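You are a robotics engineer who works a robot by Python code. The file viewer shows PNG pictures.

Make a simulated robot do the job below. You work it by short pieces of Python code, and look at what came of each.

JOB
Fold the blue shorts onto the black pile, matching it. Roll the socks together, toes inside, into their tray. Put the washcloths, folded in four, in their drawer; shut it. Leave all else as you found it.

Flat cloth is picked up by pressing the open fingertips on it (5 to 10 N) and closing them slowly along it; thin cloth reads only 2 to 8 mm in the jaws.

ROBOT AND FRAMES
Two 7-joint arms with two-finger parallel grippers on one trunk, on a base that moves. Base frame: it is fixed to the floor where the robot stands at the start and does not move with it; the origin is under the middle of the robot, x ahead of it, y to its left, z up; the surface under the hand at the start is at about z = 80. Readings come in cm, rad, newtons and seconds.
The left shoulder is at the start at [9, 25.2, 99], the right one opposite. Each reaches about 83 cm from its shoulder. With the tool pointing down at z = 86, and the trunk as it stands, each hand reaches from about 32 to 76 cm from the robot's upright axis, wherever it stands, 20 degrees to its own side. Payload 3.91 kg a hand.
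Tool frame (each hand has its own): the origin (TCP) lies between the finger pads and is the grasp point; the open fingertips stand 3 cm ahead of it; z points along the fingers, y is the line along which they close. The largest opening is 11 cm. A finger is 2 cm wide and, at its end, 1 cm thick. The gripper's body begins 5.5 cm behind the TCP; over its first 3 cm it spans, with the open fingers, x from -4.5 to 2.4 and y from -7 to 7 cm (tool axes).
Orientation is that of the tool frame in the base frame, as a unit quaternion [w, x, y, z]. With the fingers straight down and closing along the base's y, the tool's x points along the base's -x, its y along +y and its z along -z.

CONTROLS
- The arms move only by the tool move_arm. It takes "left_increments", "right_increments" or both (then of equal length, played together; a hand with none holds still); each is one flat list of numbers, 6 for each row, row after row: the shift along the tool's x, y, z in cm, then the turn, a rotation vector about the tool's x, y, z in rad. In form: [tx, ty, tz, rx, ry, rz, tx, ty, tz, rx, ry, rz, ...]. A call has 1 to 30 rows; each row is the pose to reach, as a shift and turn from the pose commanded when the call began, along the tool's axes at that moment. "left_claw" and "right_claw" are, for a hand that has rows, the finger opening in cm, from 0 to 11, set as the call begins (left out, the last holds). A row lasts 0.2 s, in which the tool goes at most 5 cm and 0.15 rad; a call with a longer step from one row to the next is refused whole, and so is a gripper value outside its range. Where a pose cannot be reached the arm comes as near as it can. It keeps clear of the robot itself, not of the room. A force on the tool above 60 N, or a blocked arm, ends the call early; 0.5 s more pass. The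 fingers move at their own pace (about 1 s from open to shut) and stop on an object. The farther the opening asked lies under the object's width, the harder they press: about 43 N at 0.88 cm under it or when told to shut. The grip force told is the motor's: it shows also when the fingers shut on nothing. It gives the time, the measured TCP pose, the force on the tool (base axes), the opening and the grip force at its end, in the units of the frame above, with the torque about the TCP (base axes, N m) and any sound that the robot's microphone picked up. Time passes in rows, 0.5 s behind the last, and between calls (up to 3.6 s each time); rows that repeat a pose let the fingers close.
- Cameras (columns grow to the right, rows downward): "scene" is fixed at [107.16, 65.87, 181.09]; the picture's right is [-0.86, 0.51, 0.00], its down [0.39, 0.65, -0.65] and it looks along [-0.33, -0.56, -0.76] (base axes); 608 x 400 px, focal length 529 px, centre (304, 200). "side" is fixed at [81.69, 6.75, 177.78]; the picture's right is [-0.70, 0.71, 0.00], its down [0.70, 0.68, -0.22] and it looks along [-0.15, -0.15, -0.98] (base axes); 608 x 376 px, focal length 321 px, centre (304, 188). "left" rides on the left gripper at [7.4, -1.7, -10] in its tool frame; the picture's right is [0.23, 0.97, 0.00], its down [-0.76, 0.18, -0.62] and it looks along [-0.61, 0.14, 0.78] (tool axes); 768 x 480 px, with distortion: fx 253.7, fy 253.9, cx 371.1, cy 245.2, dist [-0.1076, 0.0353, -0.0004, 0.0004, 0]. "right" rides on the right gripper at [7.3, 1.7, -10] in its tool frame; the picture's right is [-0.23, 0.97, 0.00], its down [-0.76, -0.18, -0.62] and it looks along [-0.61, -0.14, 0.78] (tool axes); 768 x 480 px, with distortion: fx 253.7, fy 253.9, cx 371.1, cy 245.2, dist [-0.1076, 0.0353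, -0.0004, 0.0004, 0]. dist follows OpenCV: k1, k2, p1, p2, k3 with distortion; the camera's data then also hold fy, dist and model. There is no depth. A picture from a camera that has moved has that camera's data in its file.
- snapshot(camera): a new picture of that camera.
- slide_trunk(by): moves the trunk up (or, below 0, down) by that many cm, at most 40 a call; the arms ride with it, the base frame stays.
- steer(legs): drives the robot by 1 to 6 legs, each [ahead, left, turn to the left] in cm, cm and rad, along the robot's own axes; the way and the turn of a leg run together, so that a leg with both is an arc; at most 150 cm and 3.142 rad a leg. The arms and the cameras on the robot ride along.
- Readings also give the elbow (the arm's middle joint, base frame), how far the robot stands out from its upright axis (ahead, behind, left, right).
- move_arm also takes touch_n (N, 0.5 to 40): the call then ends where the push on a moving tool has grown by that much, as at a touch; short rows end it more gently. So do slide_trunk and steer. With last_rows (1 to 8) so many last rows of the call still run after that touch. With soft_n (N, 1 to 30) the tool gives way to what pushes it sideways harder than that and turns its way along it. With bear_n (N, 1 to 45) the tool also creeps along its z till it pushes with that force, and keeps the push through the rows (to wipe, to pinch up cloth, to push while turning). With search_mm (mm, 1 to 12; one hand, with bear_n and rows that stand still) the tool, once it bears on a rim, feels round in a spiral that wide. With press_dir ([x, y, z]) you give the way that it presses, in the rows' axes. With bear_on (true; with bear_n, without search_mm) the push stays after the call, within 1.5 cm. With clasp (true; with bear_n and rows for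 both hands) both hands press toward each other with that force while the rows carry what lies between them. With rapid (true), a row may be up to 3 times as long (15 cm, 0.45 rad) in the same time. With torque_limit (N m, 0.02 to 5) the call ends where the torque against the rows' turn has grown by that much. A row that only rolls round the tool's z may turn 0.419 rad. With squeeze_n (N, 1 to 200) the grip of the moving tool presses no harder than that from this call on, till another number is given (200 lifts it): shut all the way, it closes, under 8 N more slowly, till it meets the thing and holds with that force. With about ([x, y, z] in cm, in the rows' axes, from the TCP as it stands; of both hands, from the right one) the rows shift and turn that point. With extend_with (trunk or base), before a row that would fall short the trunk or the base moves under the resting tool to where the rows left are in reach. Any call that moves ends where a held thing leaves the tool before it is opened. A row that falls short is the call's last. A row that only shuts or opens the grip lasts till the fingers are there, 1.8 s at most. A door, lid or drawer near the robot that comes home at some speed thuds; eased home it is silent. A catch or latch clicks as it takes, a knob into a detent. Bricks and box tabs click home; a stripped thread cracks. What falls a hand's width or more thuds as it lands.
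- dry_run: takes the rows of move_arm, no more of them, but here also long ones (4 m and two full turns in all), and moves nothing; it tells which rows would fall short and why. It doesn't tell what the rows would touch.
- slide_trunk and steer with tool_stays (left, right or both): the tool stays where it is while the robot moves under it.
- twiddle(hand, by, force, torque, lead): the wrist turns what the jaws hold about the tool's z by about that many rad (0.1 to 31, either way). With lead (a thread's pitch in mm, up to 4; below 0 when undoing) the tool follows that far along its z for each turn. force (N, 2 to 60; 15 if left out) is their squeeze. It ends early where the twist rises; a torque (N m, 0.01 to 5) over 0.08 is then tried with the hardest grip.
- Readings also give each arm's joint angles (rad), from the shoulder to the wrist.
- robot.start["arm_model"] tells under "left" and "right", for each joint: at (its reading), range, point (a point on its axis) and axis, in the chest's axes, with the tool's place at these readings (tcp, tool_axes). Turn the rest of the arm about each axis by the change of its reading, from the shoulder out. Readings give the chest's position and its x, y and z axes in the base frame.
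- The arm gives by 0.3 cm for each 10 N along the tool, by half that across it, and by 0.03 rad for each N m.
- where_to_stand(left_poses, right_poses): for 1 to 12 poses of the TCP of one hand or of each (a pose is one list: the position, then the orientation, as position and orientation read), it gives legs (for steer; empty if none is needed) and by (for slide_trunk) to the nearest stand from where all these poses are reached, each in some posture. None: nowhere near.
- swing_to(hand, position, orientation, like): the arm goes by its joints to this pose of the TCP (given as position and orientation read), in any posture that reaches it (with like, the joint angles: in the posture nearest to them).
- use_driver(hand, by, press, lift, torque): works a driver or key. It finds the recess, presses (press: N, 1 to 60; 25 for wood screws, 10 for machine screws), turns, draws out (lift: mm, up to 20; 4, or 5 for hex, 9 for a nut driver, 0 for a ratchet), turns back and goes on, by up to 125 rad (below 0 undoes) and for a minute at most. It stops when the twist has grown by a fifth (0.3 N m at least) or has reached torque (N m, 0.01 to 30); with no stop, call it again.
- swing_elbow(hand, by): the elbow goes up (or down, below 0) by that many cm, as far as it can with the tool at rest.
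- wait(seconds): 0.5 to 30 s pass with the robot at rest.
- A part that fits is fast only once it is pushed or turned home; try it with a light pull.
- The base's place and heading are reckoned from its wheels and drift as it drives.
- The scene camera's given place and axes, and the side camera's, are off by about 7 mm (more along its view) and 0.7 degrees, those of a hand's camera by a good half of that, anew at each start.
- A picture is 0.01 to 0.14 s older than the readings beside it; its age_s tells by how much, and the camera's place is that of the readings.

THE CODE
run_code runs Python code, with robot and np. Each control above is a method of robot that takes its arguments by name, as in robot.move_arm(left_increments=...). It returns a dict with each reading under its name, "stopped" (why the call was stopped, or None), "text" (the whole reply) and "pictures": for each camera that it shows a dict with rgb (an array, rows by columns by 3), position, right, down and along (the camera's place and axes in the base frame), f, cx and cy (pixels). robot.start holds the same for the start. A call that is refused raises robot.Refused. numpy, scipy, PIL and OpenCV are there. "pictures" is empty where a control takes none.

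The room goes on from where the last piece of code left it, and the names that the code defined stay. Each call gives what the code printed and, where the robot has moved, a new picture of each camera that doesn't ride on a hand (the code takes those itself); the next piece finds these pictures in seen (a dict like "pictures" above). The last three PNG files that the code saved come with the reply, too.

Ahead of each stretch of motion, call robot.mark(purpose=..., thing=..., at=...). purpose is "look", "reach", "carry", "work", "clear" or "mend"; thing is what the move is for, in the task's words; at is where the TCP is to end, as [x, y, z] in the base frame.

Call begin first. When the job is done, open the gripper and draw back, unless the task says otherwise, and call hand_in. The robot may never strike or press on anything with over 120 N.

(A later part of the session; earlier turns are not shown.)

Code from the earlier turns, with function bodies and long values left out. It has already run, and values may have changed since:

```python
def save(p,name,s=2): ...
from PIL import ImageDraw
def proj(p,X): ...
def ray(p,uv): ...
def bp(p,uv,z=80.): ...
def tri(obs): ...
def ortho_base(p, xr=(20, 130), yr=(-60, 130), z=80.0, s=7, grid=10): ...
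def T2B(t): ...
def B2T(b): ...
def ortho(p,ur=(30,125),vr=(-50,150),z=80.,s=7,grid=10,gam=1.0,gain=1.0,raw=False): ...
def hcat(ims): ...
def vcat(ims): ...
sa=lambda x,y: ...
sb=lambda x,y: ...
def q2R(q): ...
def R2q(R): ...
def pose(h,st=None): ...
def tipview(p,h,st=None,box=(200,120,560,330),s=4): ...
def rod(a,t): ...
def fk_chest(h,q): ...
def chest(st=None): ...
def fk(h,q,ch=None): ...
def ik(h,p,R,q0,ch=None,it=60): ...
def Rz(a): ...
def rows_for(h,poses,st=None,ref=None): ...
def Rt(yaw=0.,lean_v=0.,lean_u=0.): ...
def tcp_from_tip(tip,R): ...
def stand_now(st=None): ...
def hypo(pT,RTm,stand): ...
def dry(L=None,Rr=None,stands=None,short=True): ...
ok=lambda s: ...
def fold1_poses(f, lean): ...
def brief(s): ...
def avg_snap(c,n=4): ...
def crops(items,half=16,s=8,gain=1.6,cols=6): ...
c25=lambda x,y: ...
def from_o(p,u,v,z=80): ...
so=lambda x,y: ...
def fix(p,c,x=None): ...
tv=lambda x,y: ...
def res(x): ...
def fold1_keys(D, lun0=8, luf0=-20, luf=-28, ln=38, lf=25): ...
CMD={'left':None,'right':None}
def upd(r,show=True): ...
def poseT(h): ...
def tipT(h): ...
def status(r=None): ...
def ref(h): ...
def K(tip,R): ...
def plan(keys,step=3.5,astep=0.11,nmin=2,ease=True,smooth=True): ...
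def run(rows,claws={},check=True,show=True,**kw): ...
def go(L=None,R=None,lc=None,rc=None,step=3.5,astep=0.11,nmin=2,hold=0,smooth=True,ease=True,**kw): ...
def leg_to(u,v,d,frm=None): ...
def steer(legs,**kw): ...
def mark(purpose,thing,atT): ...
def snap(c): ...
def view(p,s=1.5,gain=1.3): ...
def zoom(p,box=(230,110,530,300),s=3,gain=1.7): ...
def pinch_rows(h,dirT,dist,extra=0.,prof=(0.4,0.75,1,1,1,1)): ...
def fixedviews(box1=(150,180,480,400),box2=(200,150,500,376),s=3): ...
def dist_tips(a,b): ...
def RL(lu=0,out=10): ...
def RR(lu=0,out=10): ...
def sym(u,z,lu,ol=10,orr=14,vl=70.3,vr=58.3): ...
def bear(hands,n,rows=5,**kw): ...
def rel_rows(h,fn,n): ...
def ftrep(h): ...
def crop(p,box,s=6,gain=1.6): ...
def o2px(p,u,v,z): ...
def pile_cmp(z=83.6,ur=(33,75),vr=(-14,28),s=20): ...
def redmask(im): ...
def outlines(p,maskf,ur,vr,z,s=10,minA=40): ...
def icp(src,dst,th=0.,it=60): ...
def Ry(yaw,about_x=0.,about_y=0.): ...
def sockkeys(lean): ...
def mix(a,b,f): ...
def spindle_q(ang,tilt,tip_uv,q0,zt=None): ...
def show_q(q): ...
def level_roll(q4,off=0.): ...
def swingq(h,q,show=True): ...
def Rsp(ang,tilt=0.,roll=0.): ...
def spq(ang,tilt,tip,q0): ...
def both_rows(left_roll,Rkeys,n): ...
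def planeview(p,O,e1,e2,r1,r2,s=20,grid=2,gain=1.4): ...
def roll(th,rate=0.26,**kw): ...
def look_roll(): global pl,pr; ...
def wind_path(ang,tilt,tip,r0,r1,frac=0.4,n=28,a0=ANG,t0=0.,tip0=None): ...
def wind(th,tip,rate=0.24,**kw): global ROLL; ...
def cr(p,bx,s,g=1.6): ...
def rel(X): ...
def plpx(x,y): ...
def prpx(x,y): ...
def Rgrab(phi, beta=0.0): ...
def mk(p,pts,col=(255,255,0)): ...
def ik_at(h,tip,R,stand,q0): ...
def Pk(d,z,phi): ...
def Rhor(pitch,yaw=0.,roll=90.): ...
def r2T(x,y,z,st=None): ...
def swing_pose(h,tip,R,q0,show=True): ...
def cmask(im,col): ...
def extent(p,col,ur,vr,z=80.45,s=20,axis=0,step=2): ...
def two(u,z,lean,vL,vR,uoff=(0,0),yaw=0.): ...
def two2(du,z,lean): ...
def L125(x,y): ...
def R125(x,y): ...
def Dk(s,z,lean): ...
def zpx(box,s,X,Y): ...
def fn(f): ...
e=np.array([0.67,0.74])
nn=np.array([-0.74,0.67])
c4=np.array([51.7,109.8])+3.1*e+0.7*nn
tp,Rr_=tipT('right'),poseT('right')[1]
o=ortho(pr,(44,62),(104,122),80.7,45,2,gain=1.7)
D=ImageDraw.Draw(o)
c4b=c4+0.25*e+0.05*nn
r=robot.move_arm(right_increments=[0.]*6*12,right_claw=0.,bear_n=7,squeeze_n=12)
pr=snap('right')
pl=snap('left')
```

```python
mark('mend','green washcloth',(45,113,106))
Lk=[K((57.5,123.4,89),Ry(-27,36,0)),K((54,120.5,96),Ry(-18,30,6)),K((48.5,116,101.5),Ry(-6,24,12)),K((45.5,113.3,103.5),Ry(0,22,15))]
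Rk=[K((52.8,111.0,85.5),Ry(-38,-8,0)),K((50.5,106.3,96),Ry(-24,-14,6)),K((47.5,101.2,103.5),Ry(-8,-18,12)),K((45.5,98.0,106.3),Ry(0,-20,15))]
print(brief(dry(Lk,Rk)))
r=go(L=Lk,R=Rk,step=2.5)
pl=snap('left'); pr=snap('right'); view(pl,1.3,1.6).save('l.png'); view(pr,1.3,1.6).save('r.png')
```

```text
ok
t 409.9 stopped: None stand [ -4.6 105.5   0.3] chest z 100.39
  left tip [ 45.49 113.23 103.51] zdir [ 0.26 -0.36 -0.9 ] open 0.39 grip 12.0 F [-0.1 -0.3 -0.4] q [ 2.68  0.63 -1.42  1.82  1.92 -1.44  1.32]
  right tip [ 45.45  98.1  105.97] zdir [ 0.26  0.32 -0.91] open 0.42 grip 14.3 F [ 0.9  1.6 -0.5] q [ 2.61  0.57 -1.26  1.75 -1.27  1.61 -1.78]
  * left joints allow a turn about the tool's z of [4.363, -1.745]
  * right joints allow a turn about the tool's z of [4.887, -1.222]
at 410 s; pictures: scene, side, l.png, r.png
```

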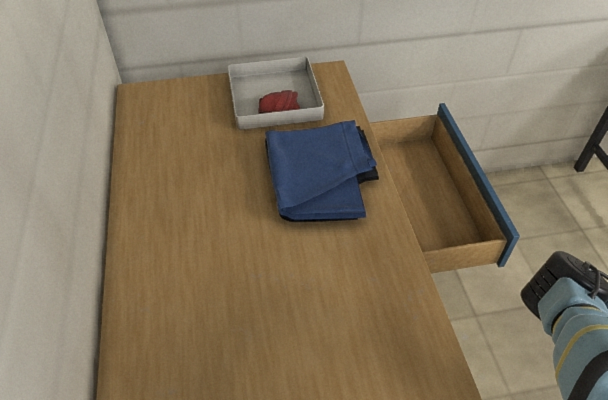

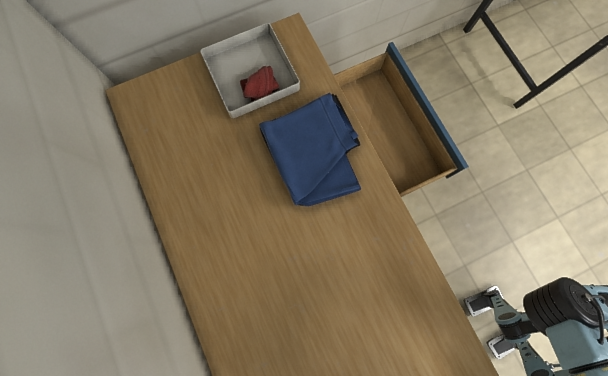

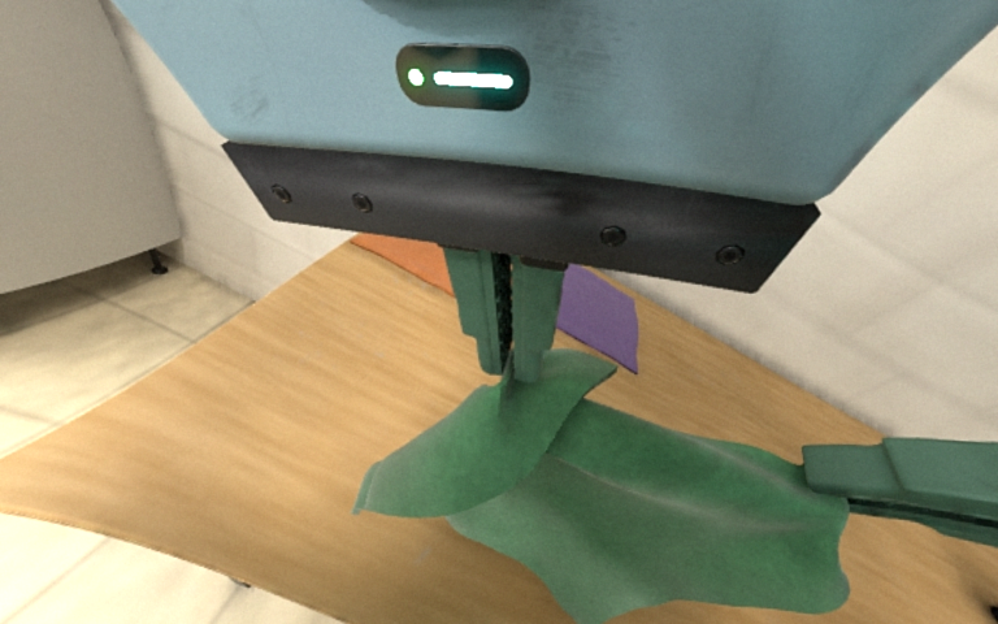

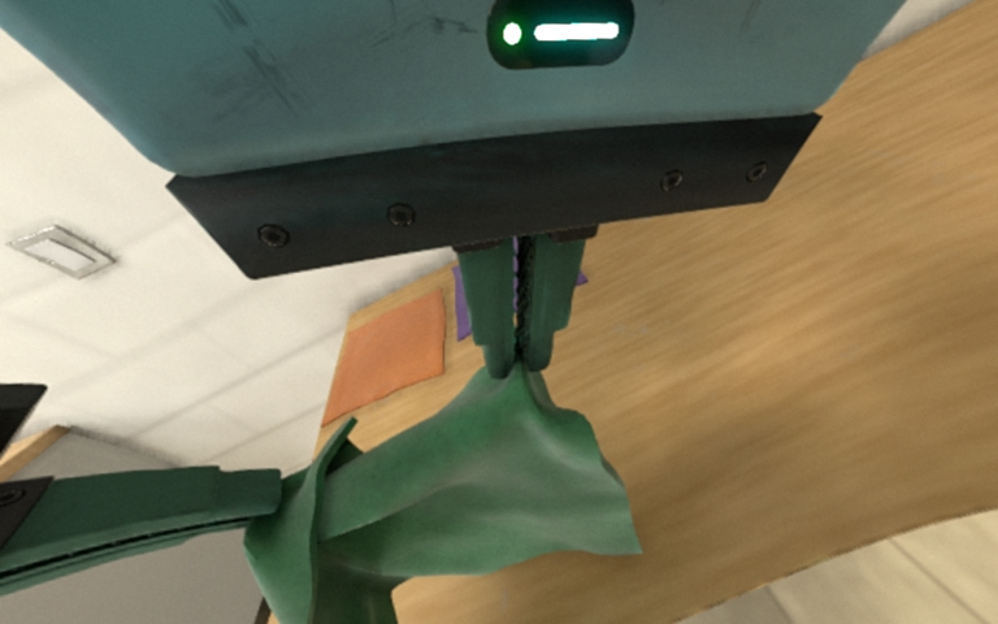

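```python
Lk=[K((45.0,113.1,103.7),Ry(-45,5,24)),K((44.5,112.9,103.8),Ry(-100,-15,18))]
Rk=[K((45.0,98.0,106.3),Ry(0,-20,15)),K((44.5,98.0,106.3),Ry(0,-20,15))]
print(brief(dry(Lk,Rk)))
r=go(L=Lk,R=Rk,step=2.5,astep=0.14)
pl=snap('left'); pr=snap('right'); view(pl,1.3,1.6).save('l.png'); view(pr,1.3,1.6).save('r.png')
```

```text
ok
t 414.8 stopped: None stand [ -4.6 105.5   0.3] chest z 100.4
  left tip [ 44.59 112.84 103.83] zdir [ 0.19 -0.35 -0.92] open 0.37 grip 10.9 F [-0.5 -1.3  0.1] q [ 2.54  0.57 -1.22  1.77  1.89 -1.62 -0.48]
  right tip [ 44.48  98.14 106.01] zdir [ 0.26  0.33 -0.91] open 0.42 grip 13.6 F [ 1.2  2.5 -0.3] q [ 2.62  0.58 -1.25  1.78 -1.26  1.62 -1.75]
  * left joints allow a turn about the tool's z of [2.443, -3.665]
  * right joints allow a turn about the tool's z of [4.887, -1.222]
at 415 s; pictures: scene, side, l.png, r.png
```

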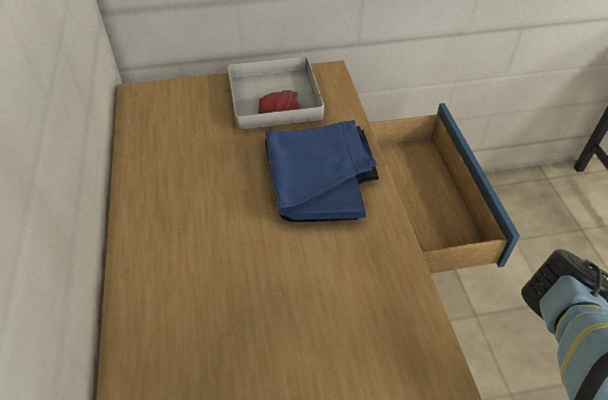

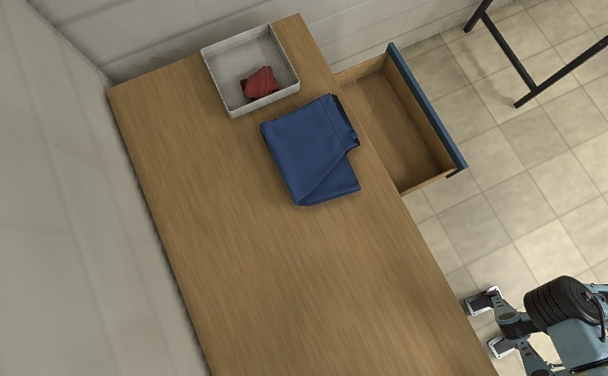

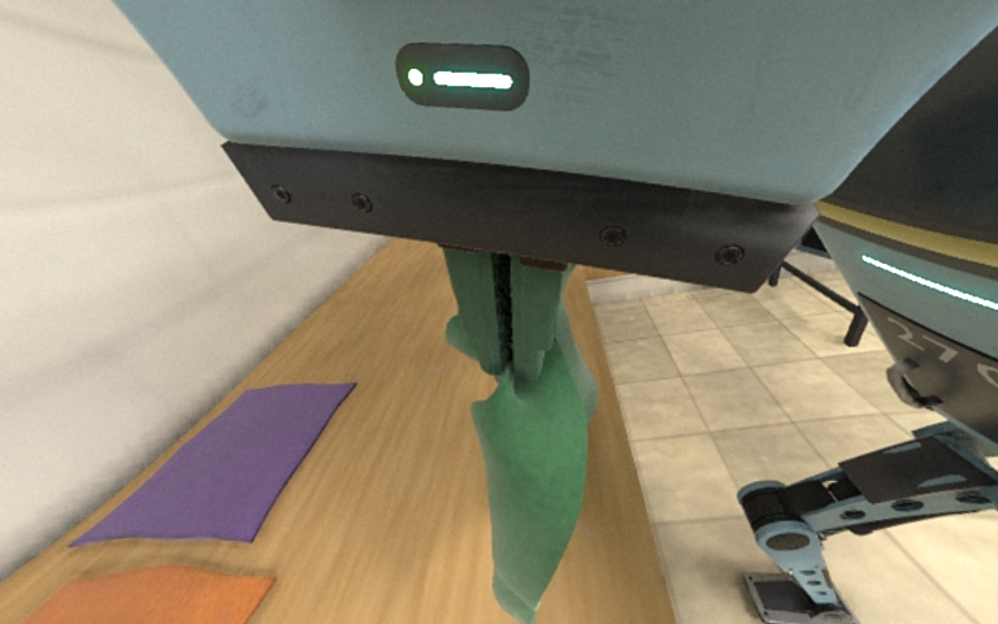

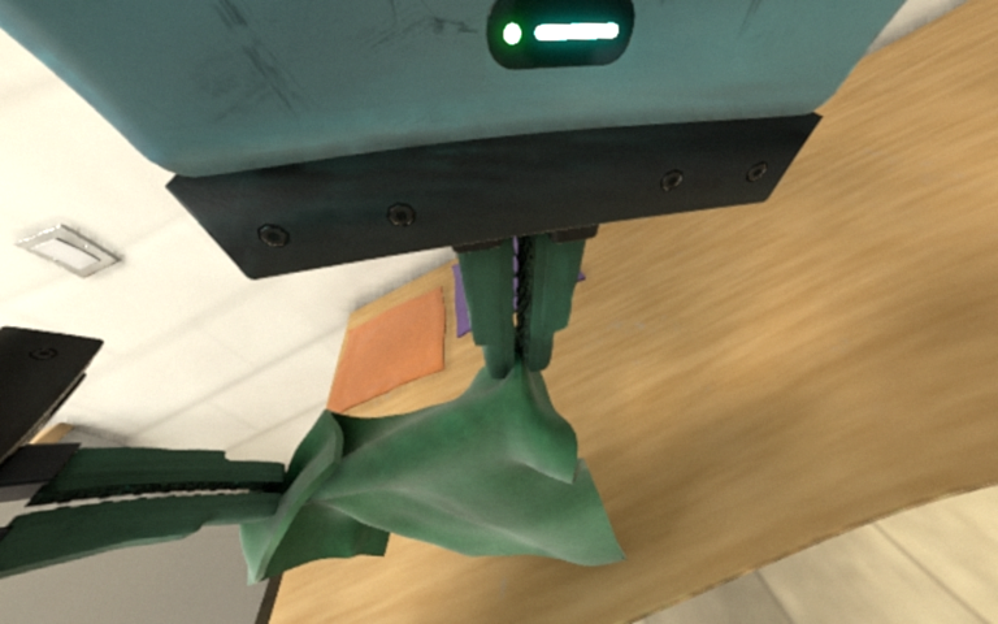

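```python
mark('mend','green washcloth',(63.5,112,86))
Lk=[K((46.5,112.4,100.3),Ry(-98,-15,18)),K((52.0,112.3,93.5),Ry(-95,-15,18)),K((58.5,112.3,87.0),Ry(-92,-15,18)),K((63.5,112.3,83.0),Ry(-90,-12,18))]
Rk=[K((46.8,98.3,102.8),Ry(0,-20,15)),K((53.3,98.3,95.5),Ry(0,-19,16)),K((60.8,98.3,87.8),Ry(0,-17,17)),K((66.3,98.3,82.0),Ry(0,-15,18))]
print(brief(dry(Lk,Rk)))
r=go(L=Lk,R=Rk,step=2.0)
pl=snap('left'); pr=snap('right'); view(pl,1.3,1.6).save('l.png'); view(pr,1.3,1.6).save('r.png')
```

```text
ok
t 419.6 stopped: None stand [ -4.6 105.5   0.3] chest z 100.54
  left tip [ 63.48 112.3   82.98] zdir [ 0.2  -0.3  -0.93] open 0.37 grip 10.9 F [-0.2 -0.4  0.1] q [ 2.2   0.35 -1.43  1.18  1.57 -1.34 -0.78]
  right tip [66.25 98.24 81.69] zdir [ 0.31  0.25 -0.92] open 0.42 grip 13.5 F [ 0.4  1.3 -0.1] q [ 2.21  0.34 -1.5   1.18 -1.66  1.24 -2.26]
  * left joints allow a turn about the tool's z of [2.094, -3.84]
  * right joints allow a turn about the tool's z of [5.236, -0.698]
at 420 s; pictures: scene, side, l.png, r.png
```

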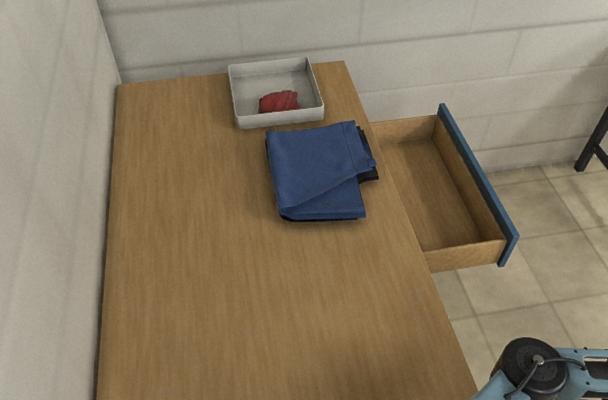

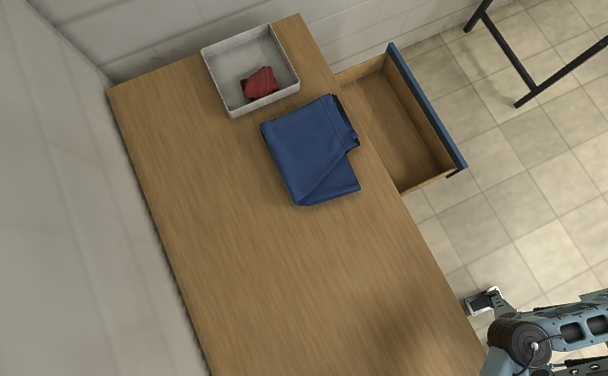

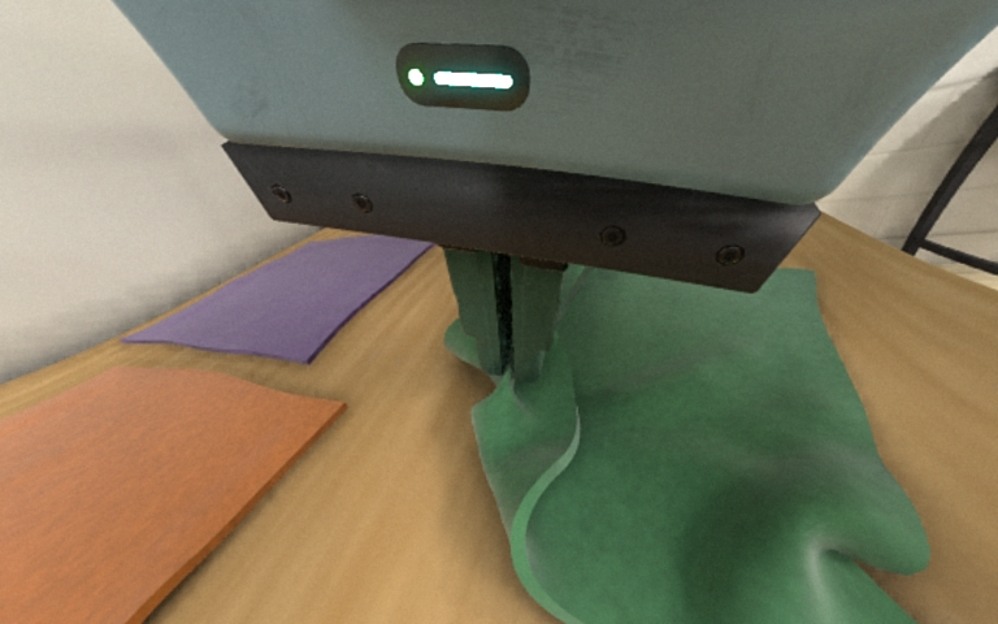

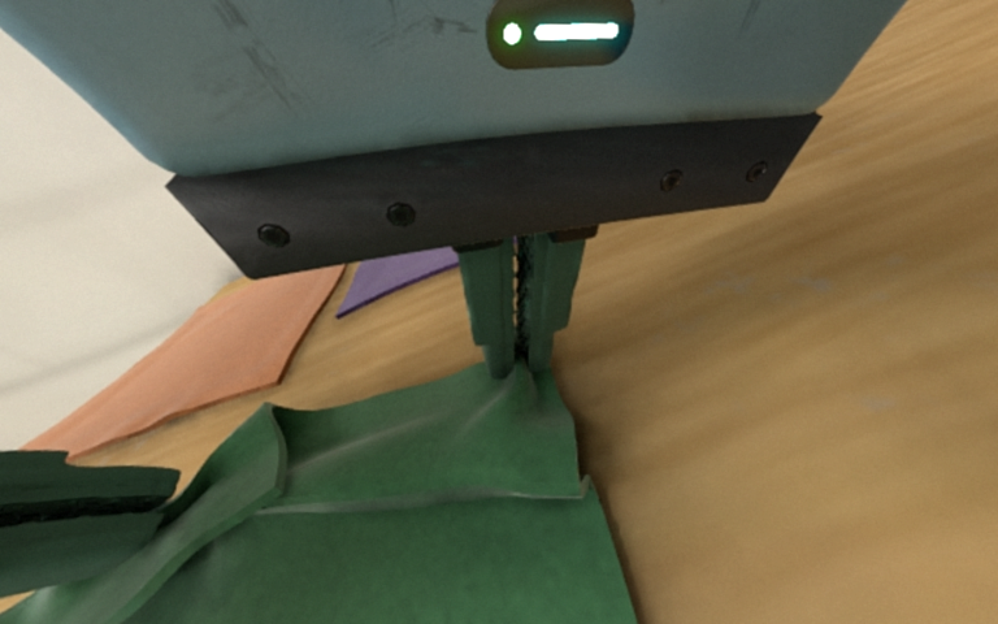

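```python
mark('clear','green washcloth',(56,114,97))
r=go(L=[K((64.0,112.8,83.6),Ry(-90,-12,18))],R=[K((66.3,98.2,82.2),Ry(0,-15,18))],lc=3.2,rc=3.2,nmin=4,squeeze_n=200,show=False)
Lk=[K((64.0,113.8,88),Ry(-90,-10,14)),K((60,115,93),Ry(-90,-4,6)),K((55.0,116,95),Ry(-90,0,0))]
Rk=[K((65,97.5,87),Ry(-8,-12,14)),K((60,97,93),Ry(-50,-5,4)),K((55.0,97,95),Ry(-90,0,0))]
print(brief(dry(Lk,Rk)))
r=go(L=Lk,R=Rk,step=2.5,astep=0.14)
pl=snap('left'); pr=snap('right'); view(pl,1.3,1.6).save('l.png'); view(pr,1.3,1.6).save('r.png'); ortho(pr,(36,74),(88,128),80.45,22,2,gain=1.7).save('o.png')
```

```text
ok
t 424.2 stopped: None stand [ -4.5 105.5   0.3] chest z 100.6
  left tip [ 55.01 116.01  94.94] zdir [ 0.  0. -1.] open 3.16 grip 0.1 F [-0.1  0.3  0. ] q [ 2.46  0.31 -1.44  1.22  1.74 -1.85 -0.62]
  right tip [55.01 97.02 94.71] zdir [-0.   -0.01 -1.  ] open 3.21 grip 0.1 F [ 0.3  0.2 -0.1] q [ 2.48  0.28 -1.49  1.21 -1.38  1.82 -0.6 ]
  * left joints allow a turn about the tool's z of [2.269, -3.665]
  * right joints allow a turn about the tool's z of [3.665, -2.269]
at 424 s; pictures: scene, side, l.png, r.png, o.png
```

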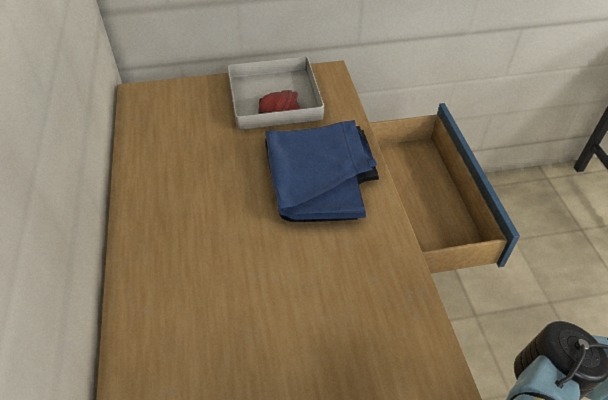

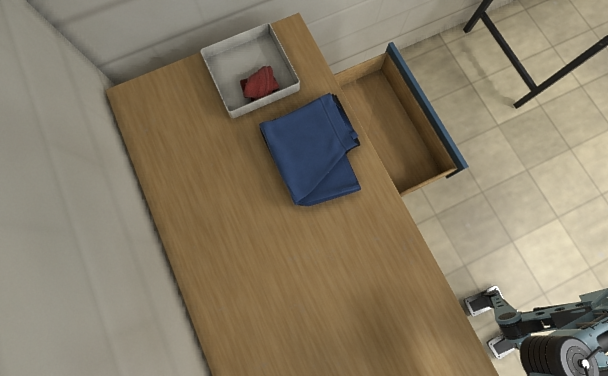

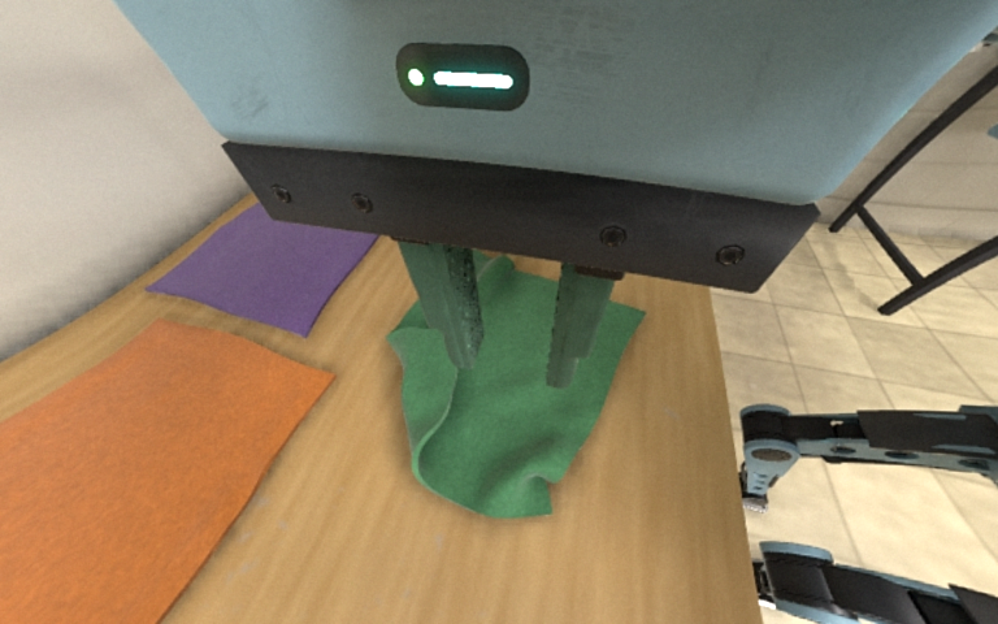

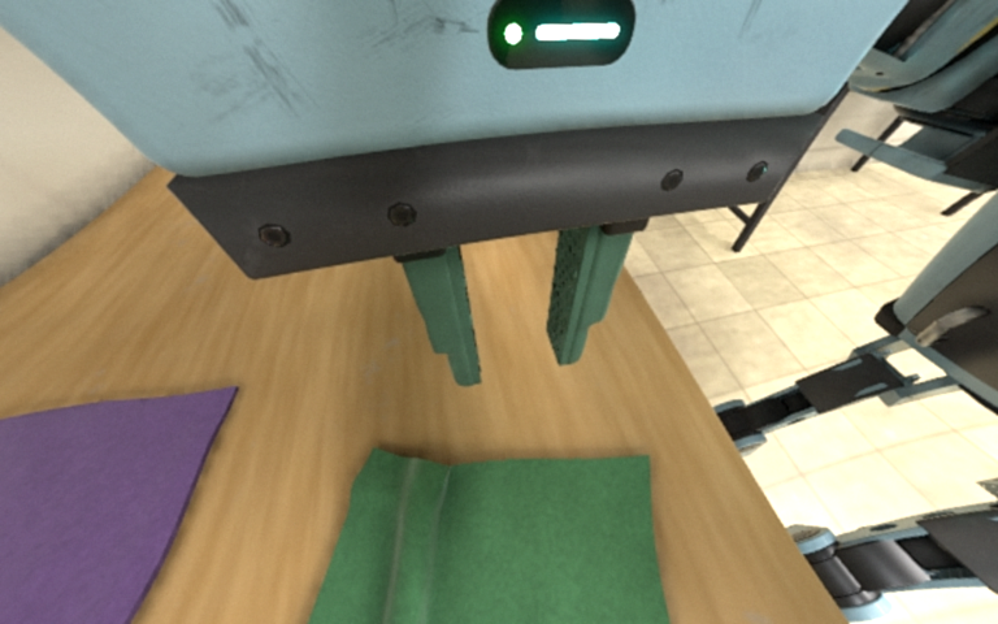

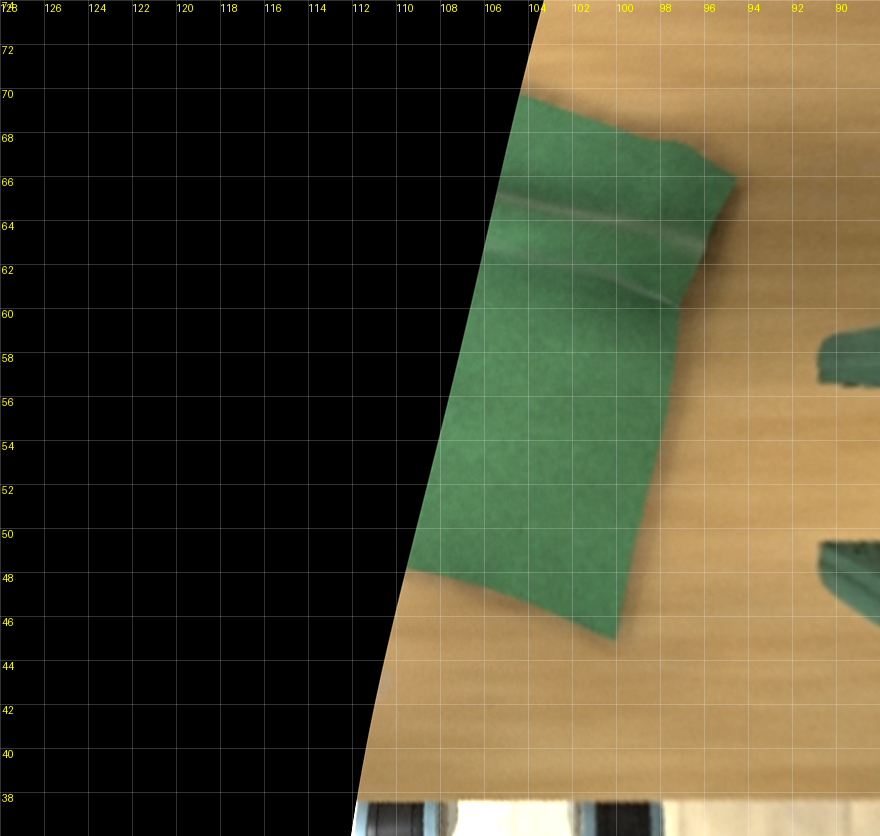

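```python
pl=fix(avg_snap('left'),'left'); pr=fix(avg_snap('right'),'right')
ortho(pl,(38,76),(88,130),80.6,24,2,gain=1.7).save('o.png'); zoom(pl,(250,60,490,300),4,1.8).save('l.png')
```

```text
at 424 s; pictures: o.png, l.png
```

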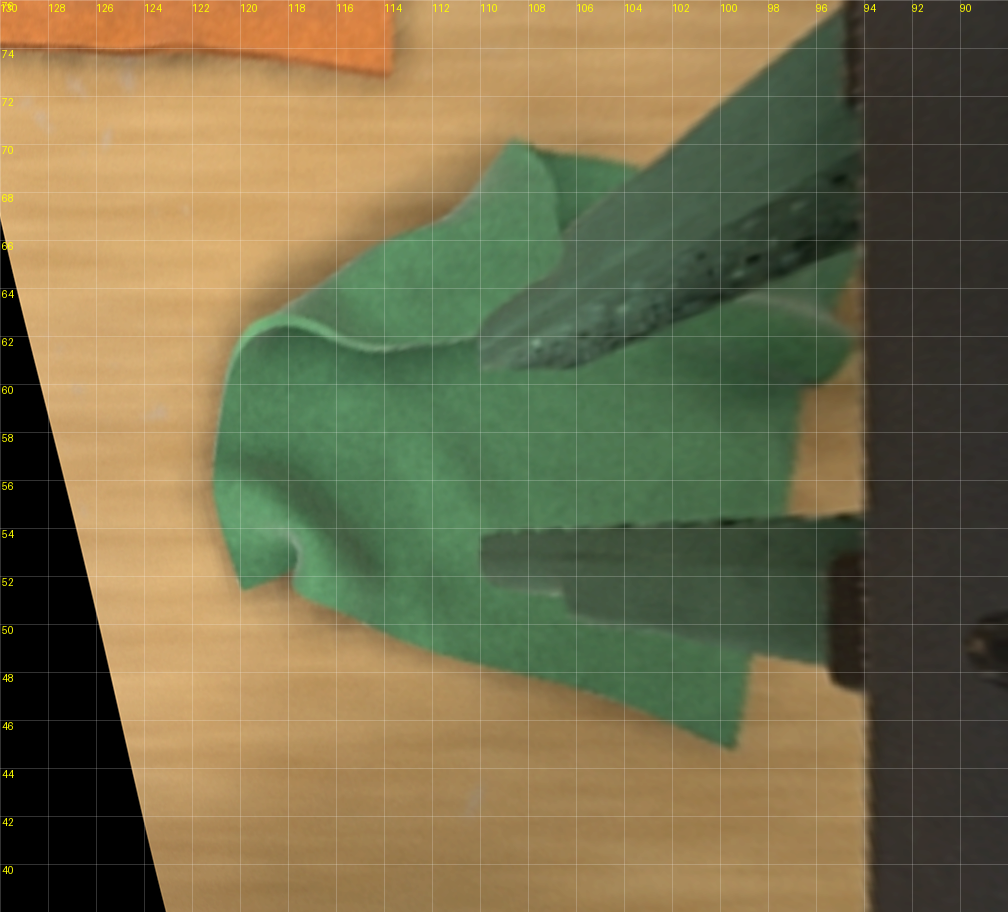

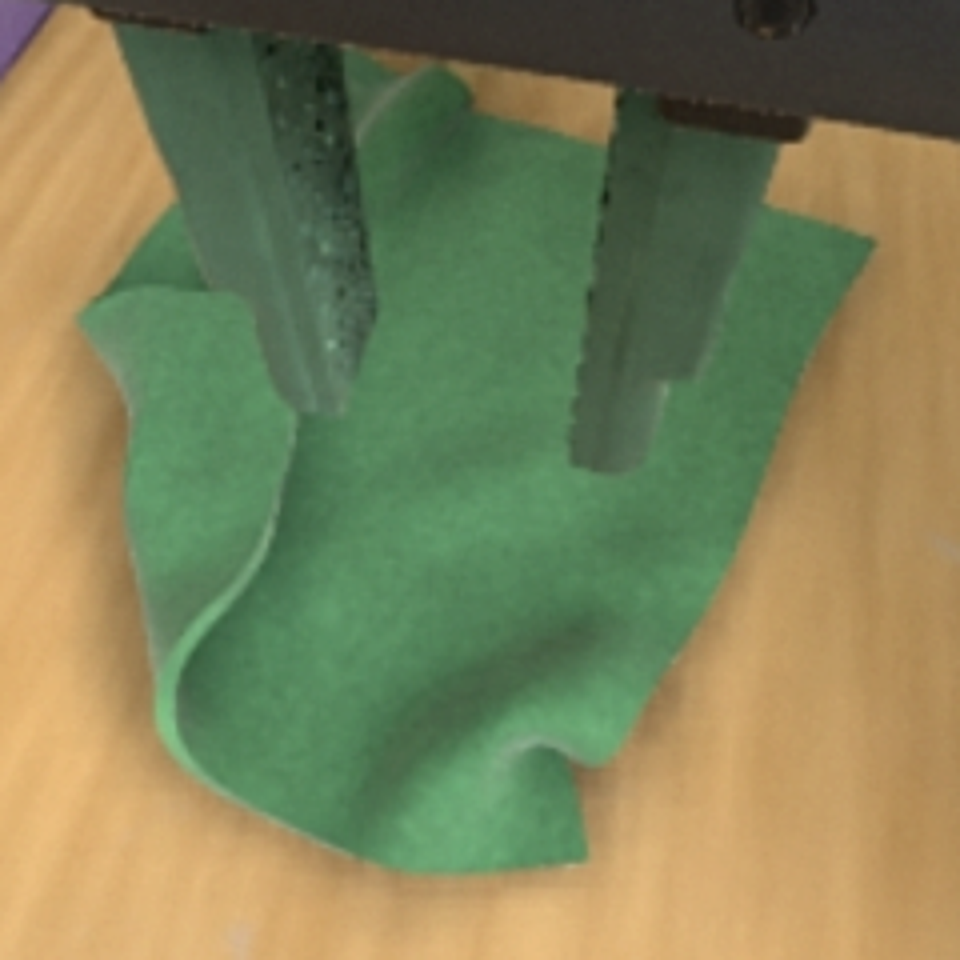

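```python
mark('mend','green washcloth',(63,110,84))
r=go(L=[K((59.5,112,90),Ry(-90,-3,2)),K((62.0,109.0,85.5),Ry(-90,-6,4))],R=[K((55,95.5,95),Ry(-94,0,-3)),K((56,94,94),Ry(-98,0,-8))],lc=0.,step=2.5,squeeze_n=15)
pl2=fix(avg_snap('left'),'left'); pr2=fix(avg_snap('right'),'right')
ortho(pl2,(54,76),(100,124),81.3,40,2,gain=1.7).save('o.png'); zoom(pl2,(250,40,490,280),4,1.8).save('l.png'); view(pr2,1.3,1.6).save('r.png')
```

```text
t 426.2 stopped: None stand [ -4.5 105.5   0.3] chest z 100.18
  left tip [ 62.   109.04  85.42] zdir [ 0.1  -0.06 -0.99] open 0.0 grip 13.2 F [-0.4  0.4  0.2] q [ 2.33  0.1  -1.52  0.94  1.6  -1.58 -0.73]
  right tip [56.01 94.03 93.71] zdir [ 0.02  0.14 -0.99] open 3.21 grip 0.0 F [ 0.4  0.7 -0.1] q [ 2.46  0.42 -1.47  1.29 -1.34  1.71 -0.51]
  * left joints allow a turn about the tool's z of [2.269, -3.665]
  * right joints allow a turn about the tool's z of [3.84, -2.443]
at 426 s; pictures: scene, side, o.png, l.png, r.png
```

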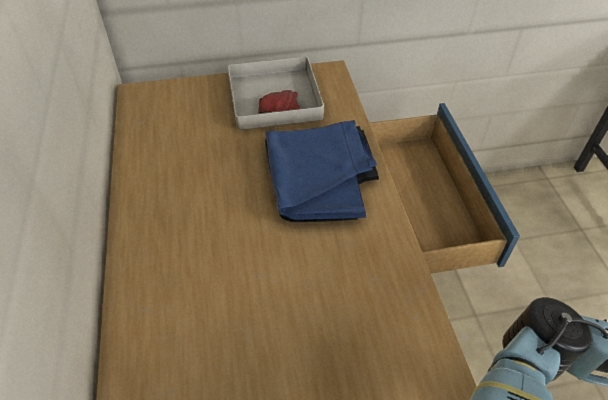

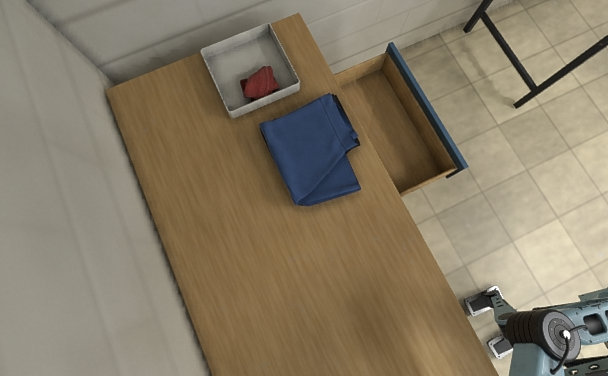

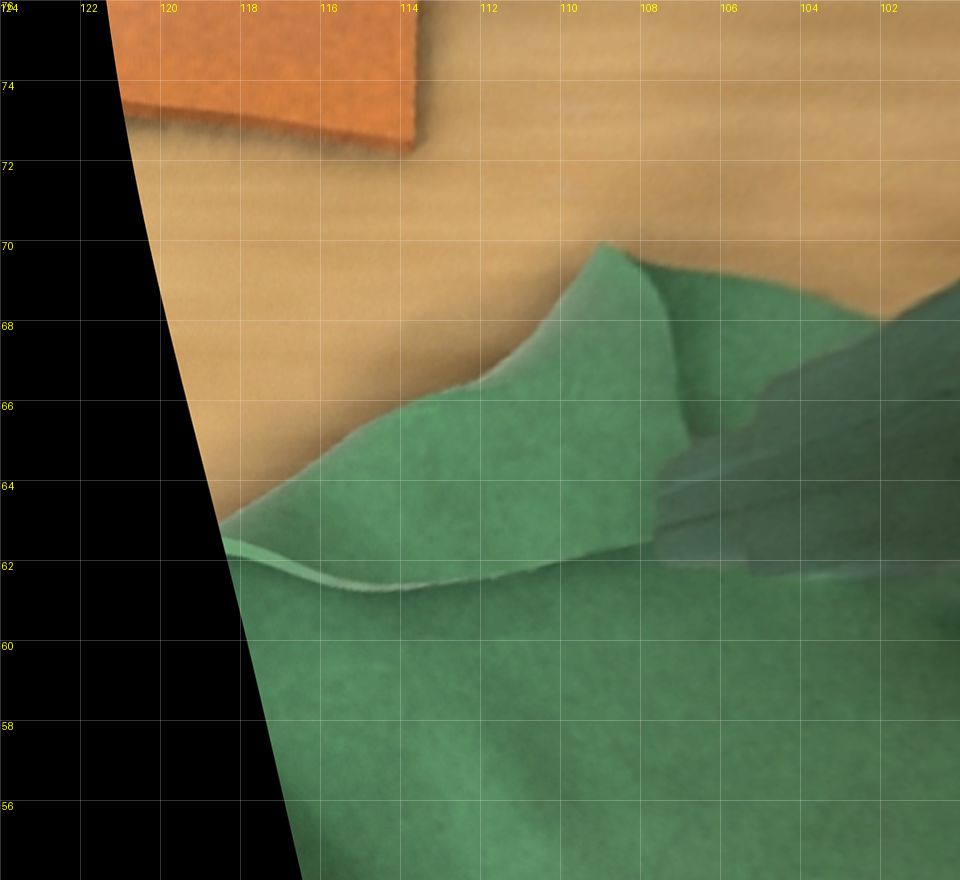

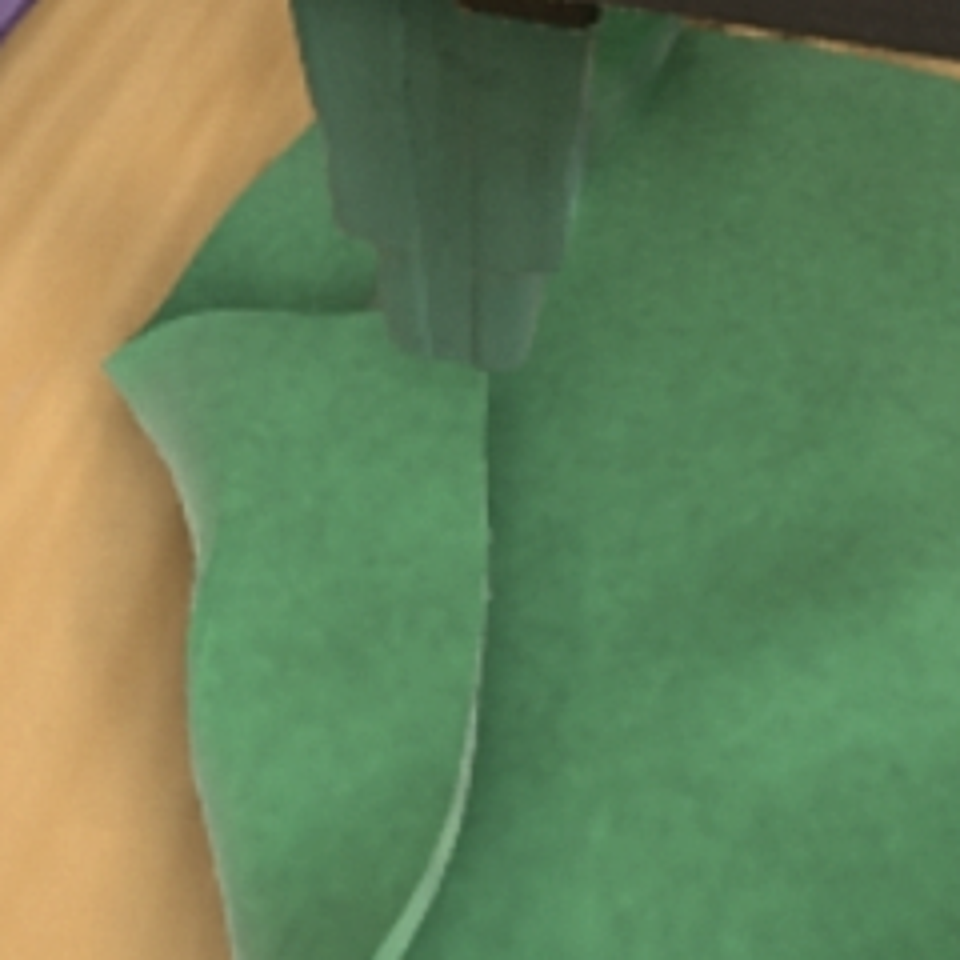

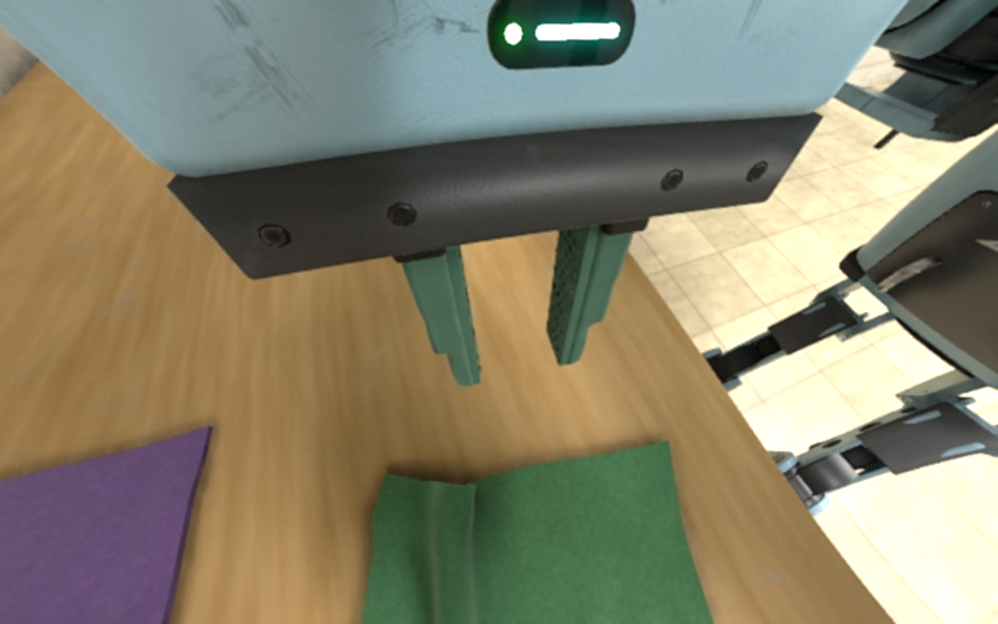

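```python
Rb=Ry(-90,-6,4); a0=np.array([64.0,108.0,80.9]); dv_=np.array([0.8,0.6,0])
mark('mend','green washcloth',(70.8,113.1,84))
print(brief(dry([K(a0,Rb),K(a0+8.6*dv_,Ry(-90,-14,4)),K(a0+10*dv_+[0,0,3.5],Ry(-90,-18,4))])))
r=go(L=[K(a0+[-0.3,0,1.8],Rb),K(a0,Rb)],step=1.2,show=False)
r=bear(['left'],2.5,4)
_t=tipT('left')
rows=rel_rows('left',lambda f:(_t+8.6*dv_*f,Ry(-90,-6-6*f,4)),np.r_[0.03,np.linspace(0.1,1,12)])
r=robot.move_arm(left_increments=rows,bear_n=2.5); CMD['left']=None; upd(r)
pl2=snap('left'); ortho(pl2,(54,80),(98,126),80.8,34,2,gain=1.7).save('o.png'); zoom(pl2,(220,20,520,300),3,1.8).save('l.png')
```

```text
ok
t 428.8 stopped: None stand [ -4.6 105.5   0.3] chest z 100.18
  left tip [ 64.08 108.08  80.74] zdir [ 0.1  -0.07 -0.99] open 0.0 grip 12.8 F [-0.5  0.4  1.7] q [ 2.25  0.01 -1.53  0.77  1.55 -1.51 -0.82]
  right tip [55.99 94.05 93.73] zdir [ 0.02  0.14 -0.99] open 3.21 grip 0.1 F [ 0.5  0.5 -0.1] q [ 2.46  0.42 -1.47  1.29 -1.34  1.71 -0.51]
  * left_mean force [-0.23, 0.22, 1.08]
  * right_mean force [0.61, 0.37, -0.14]
  * left joints allow a turn about the tool's z of [2.094, -3.84]
t 431.7 stopped: None stand [ -4.6 105.5   0.3] chest z 100.18
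  left tip [ 70.58 113.04  80.78] zdir [ 0.2  -0.07 -0.98] open 0.0 grip 13.3 F [-1.  -0.5  1.5] q [ 2.25 -0.13 -1.5   0.26  1.51 -1.42 -1.19]
  right tip [55.98 93.99 93.73] zdir [ 0.02  0.14 -0.99] open 3.21 grip 0.0 F [ 0.6  0.5 -0.1] q [ 2.46  0.42 -1.47  1.29 -1.34  1.71 -0.51]
  * left hand out of reach, approached as far as the arm can row 13 (row 13: the arm is stretched; short by 0.1 cm and 0.0 rad)
  * left joints allow a turn about the tool's z of [0.0, -0.524]
at 432 s; pictures: scene, side, o.png, l.png
```

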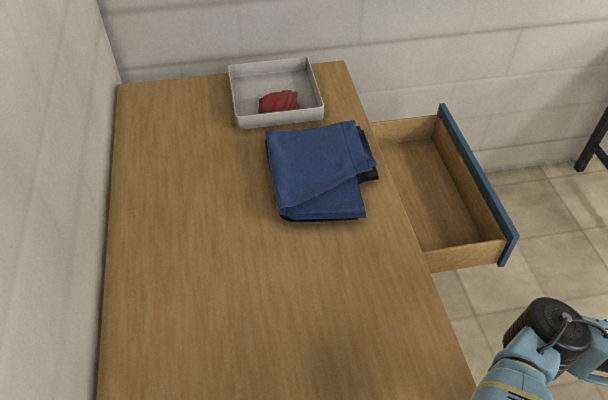

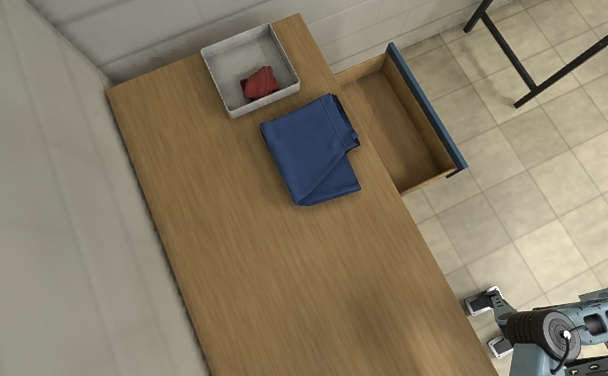

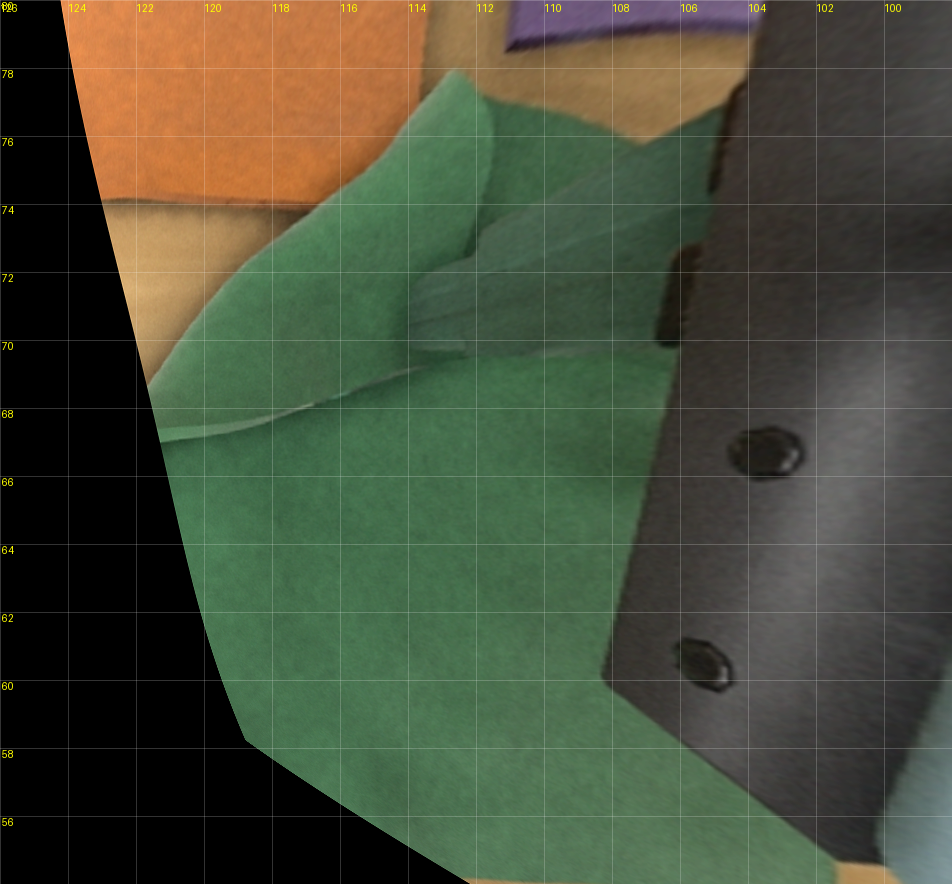

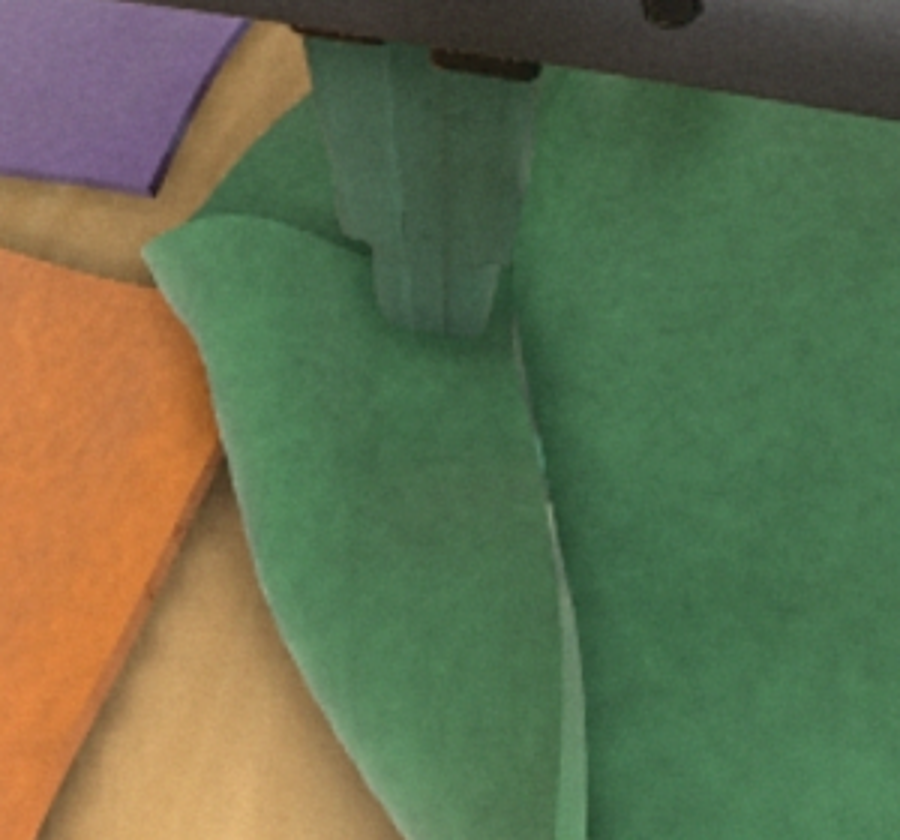

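```python
mark('mend','green washcloth',(62,120,96))
r=go(L=[K((70.0,113.3,83.5),Ry(-90,-12,4)),K((64,116,90),Ry(-97,-5,2)),K((57.0,113.5,93),Ry(-104,0,0))],R=[K((56,95,94),Ry(-100,0,-6)),K((55,95.5,93.5),Ry(-102,0,-3)),K((53.5,96,93),Ry(-104,0,0))],lc=3.2,step=2.5,squeeze_n=200,show=False)
r=steer([leg_to(4.5,111.5,0)])
pl=fix(avg_snap('left'),'left'); pr=fix(avg_snap('right'),'right')
ortho(pl,(44,84),(94,134),80.6,24,2,gain=1.7).save('ol.png'); ortho(pr,(44,84),(94,134),80.5,24,2,gain=1.7).save('or.png')
```

```text
t 435.7 stopped: None stand [  4.  111.4  -0. ] chest z 100.42
  left tip [ 66.24 119.28  92.88] zdir [ 0. -0. -1.] open 3.2 grip 0.0 F [-0.2  0.3  0. ] q [ 2.4   0.21 -1.41  1.09  1.66 -1.84 -0.92]
  right tip [ 62.43 101.7   92.68] zdir [ 0.  0. -1.] open 3.21 grip 0.1 F [0.8 0.3 0. ] q [ 2.48  0.35 -1.52  1.34 -1.35  1.77 -0.3 ]
at 436 s; pictures: scene, side, ol.png, or.png
```

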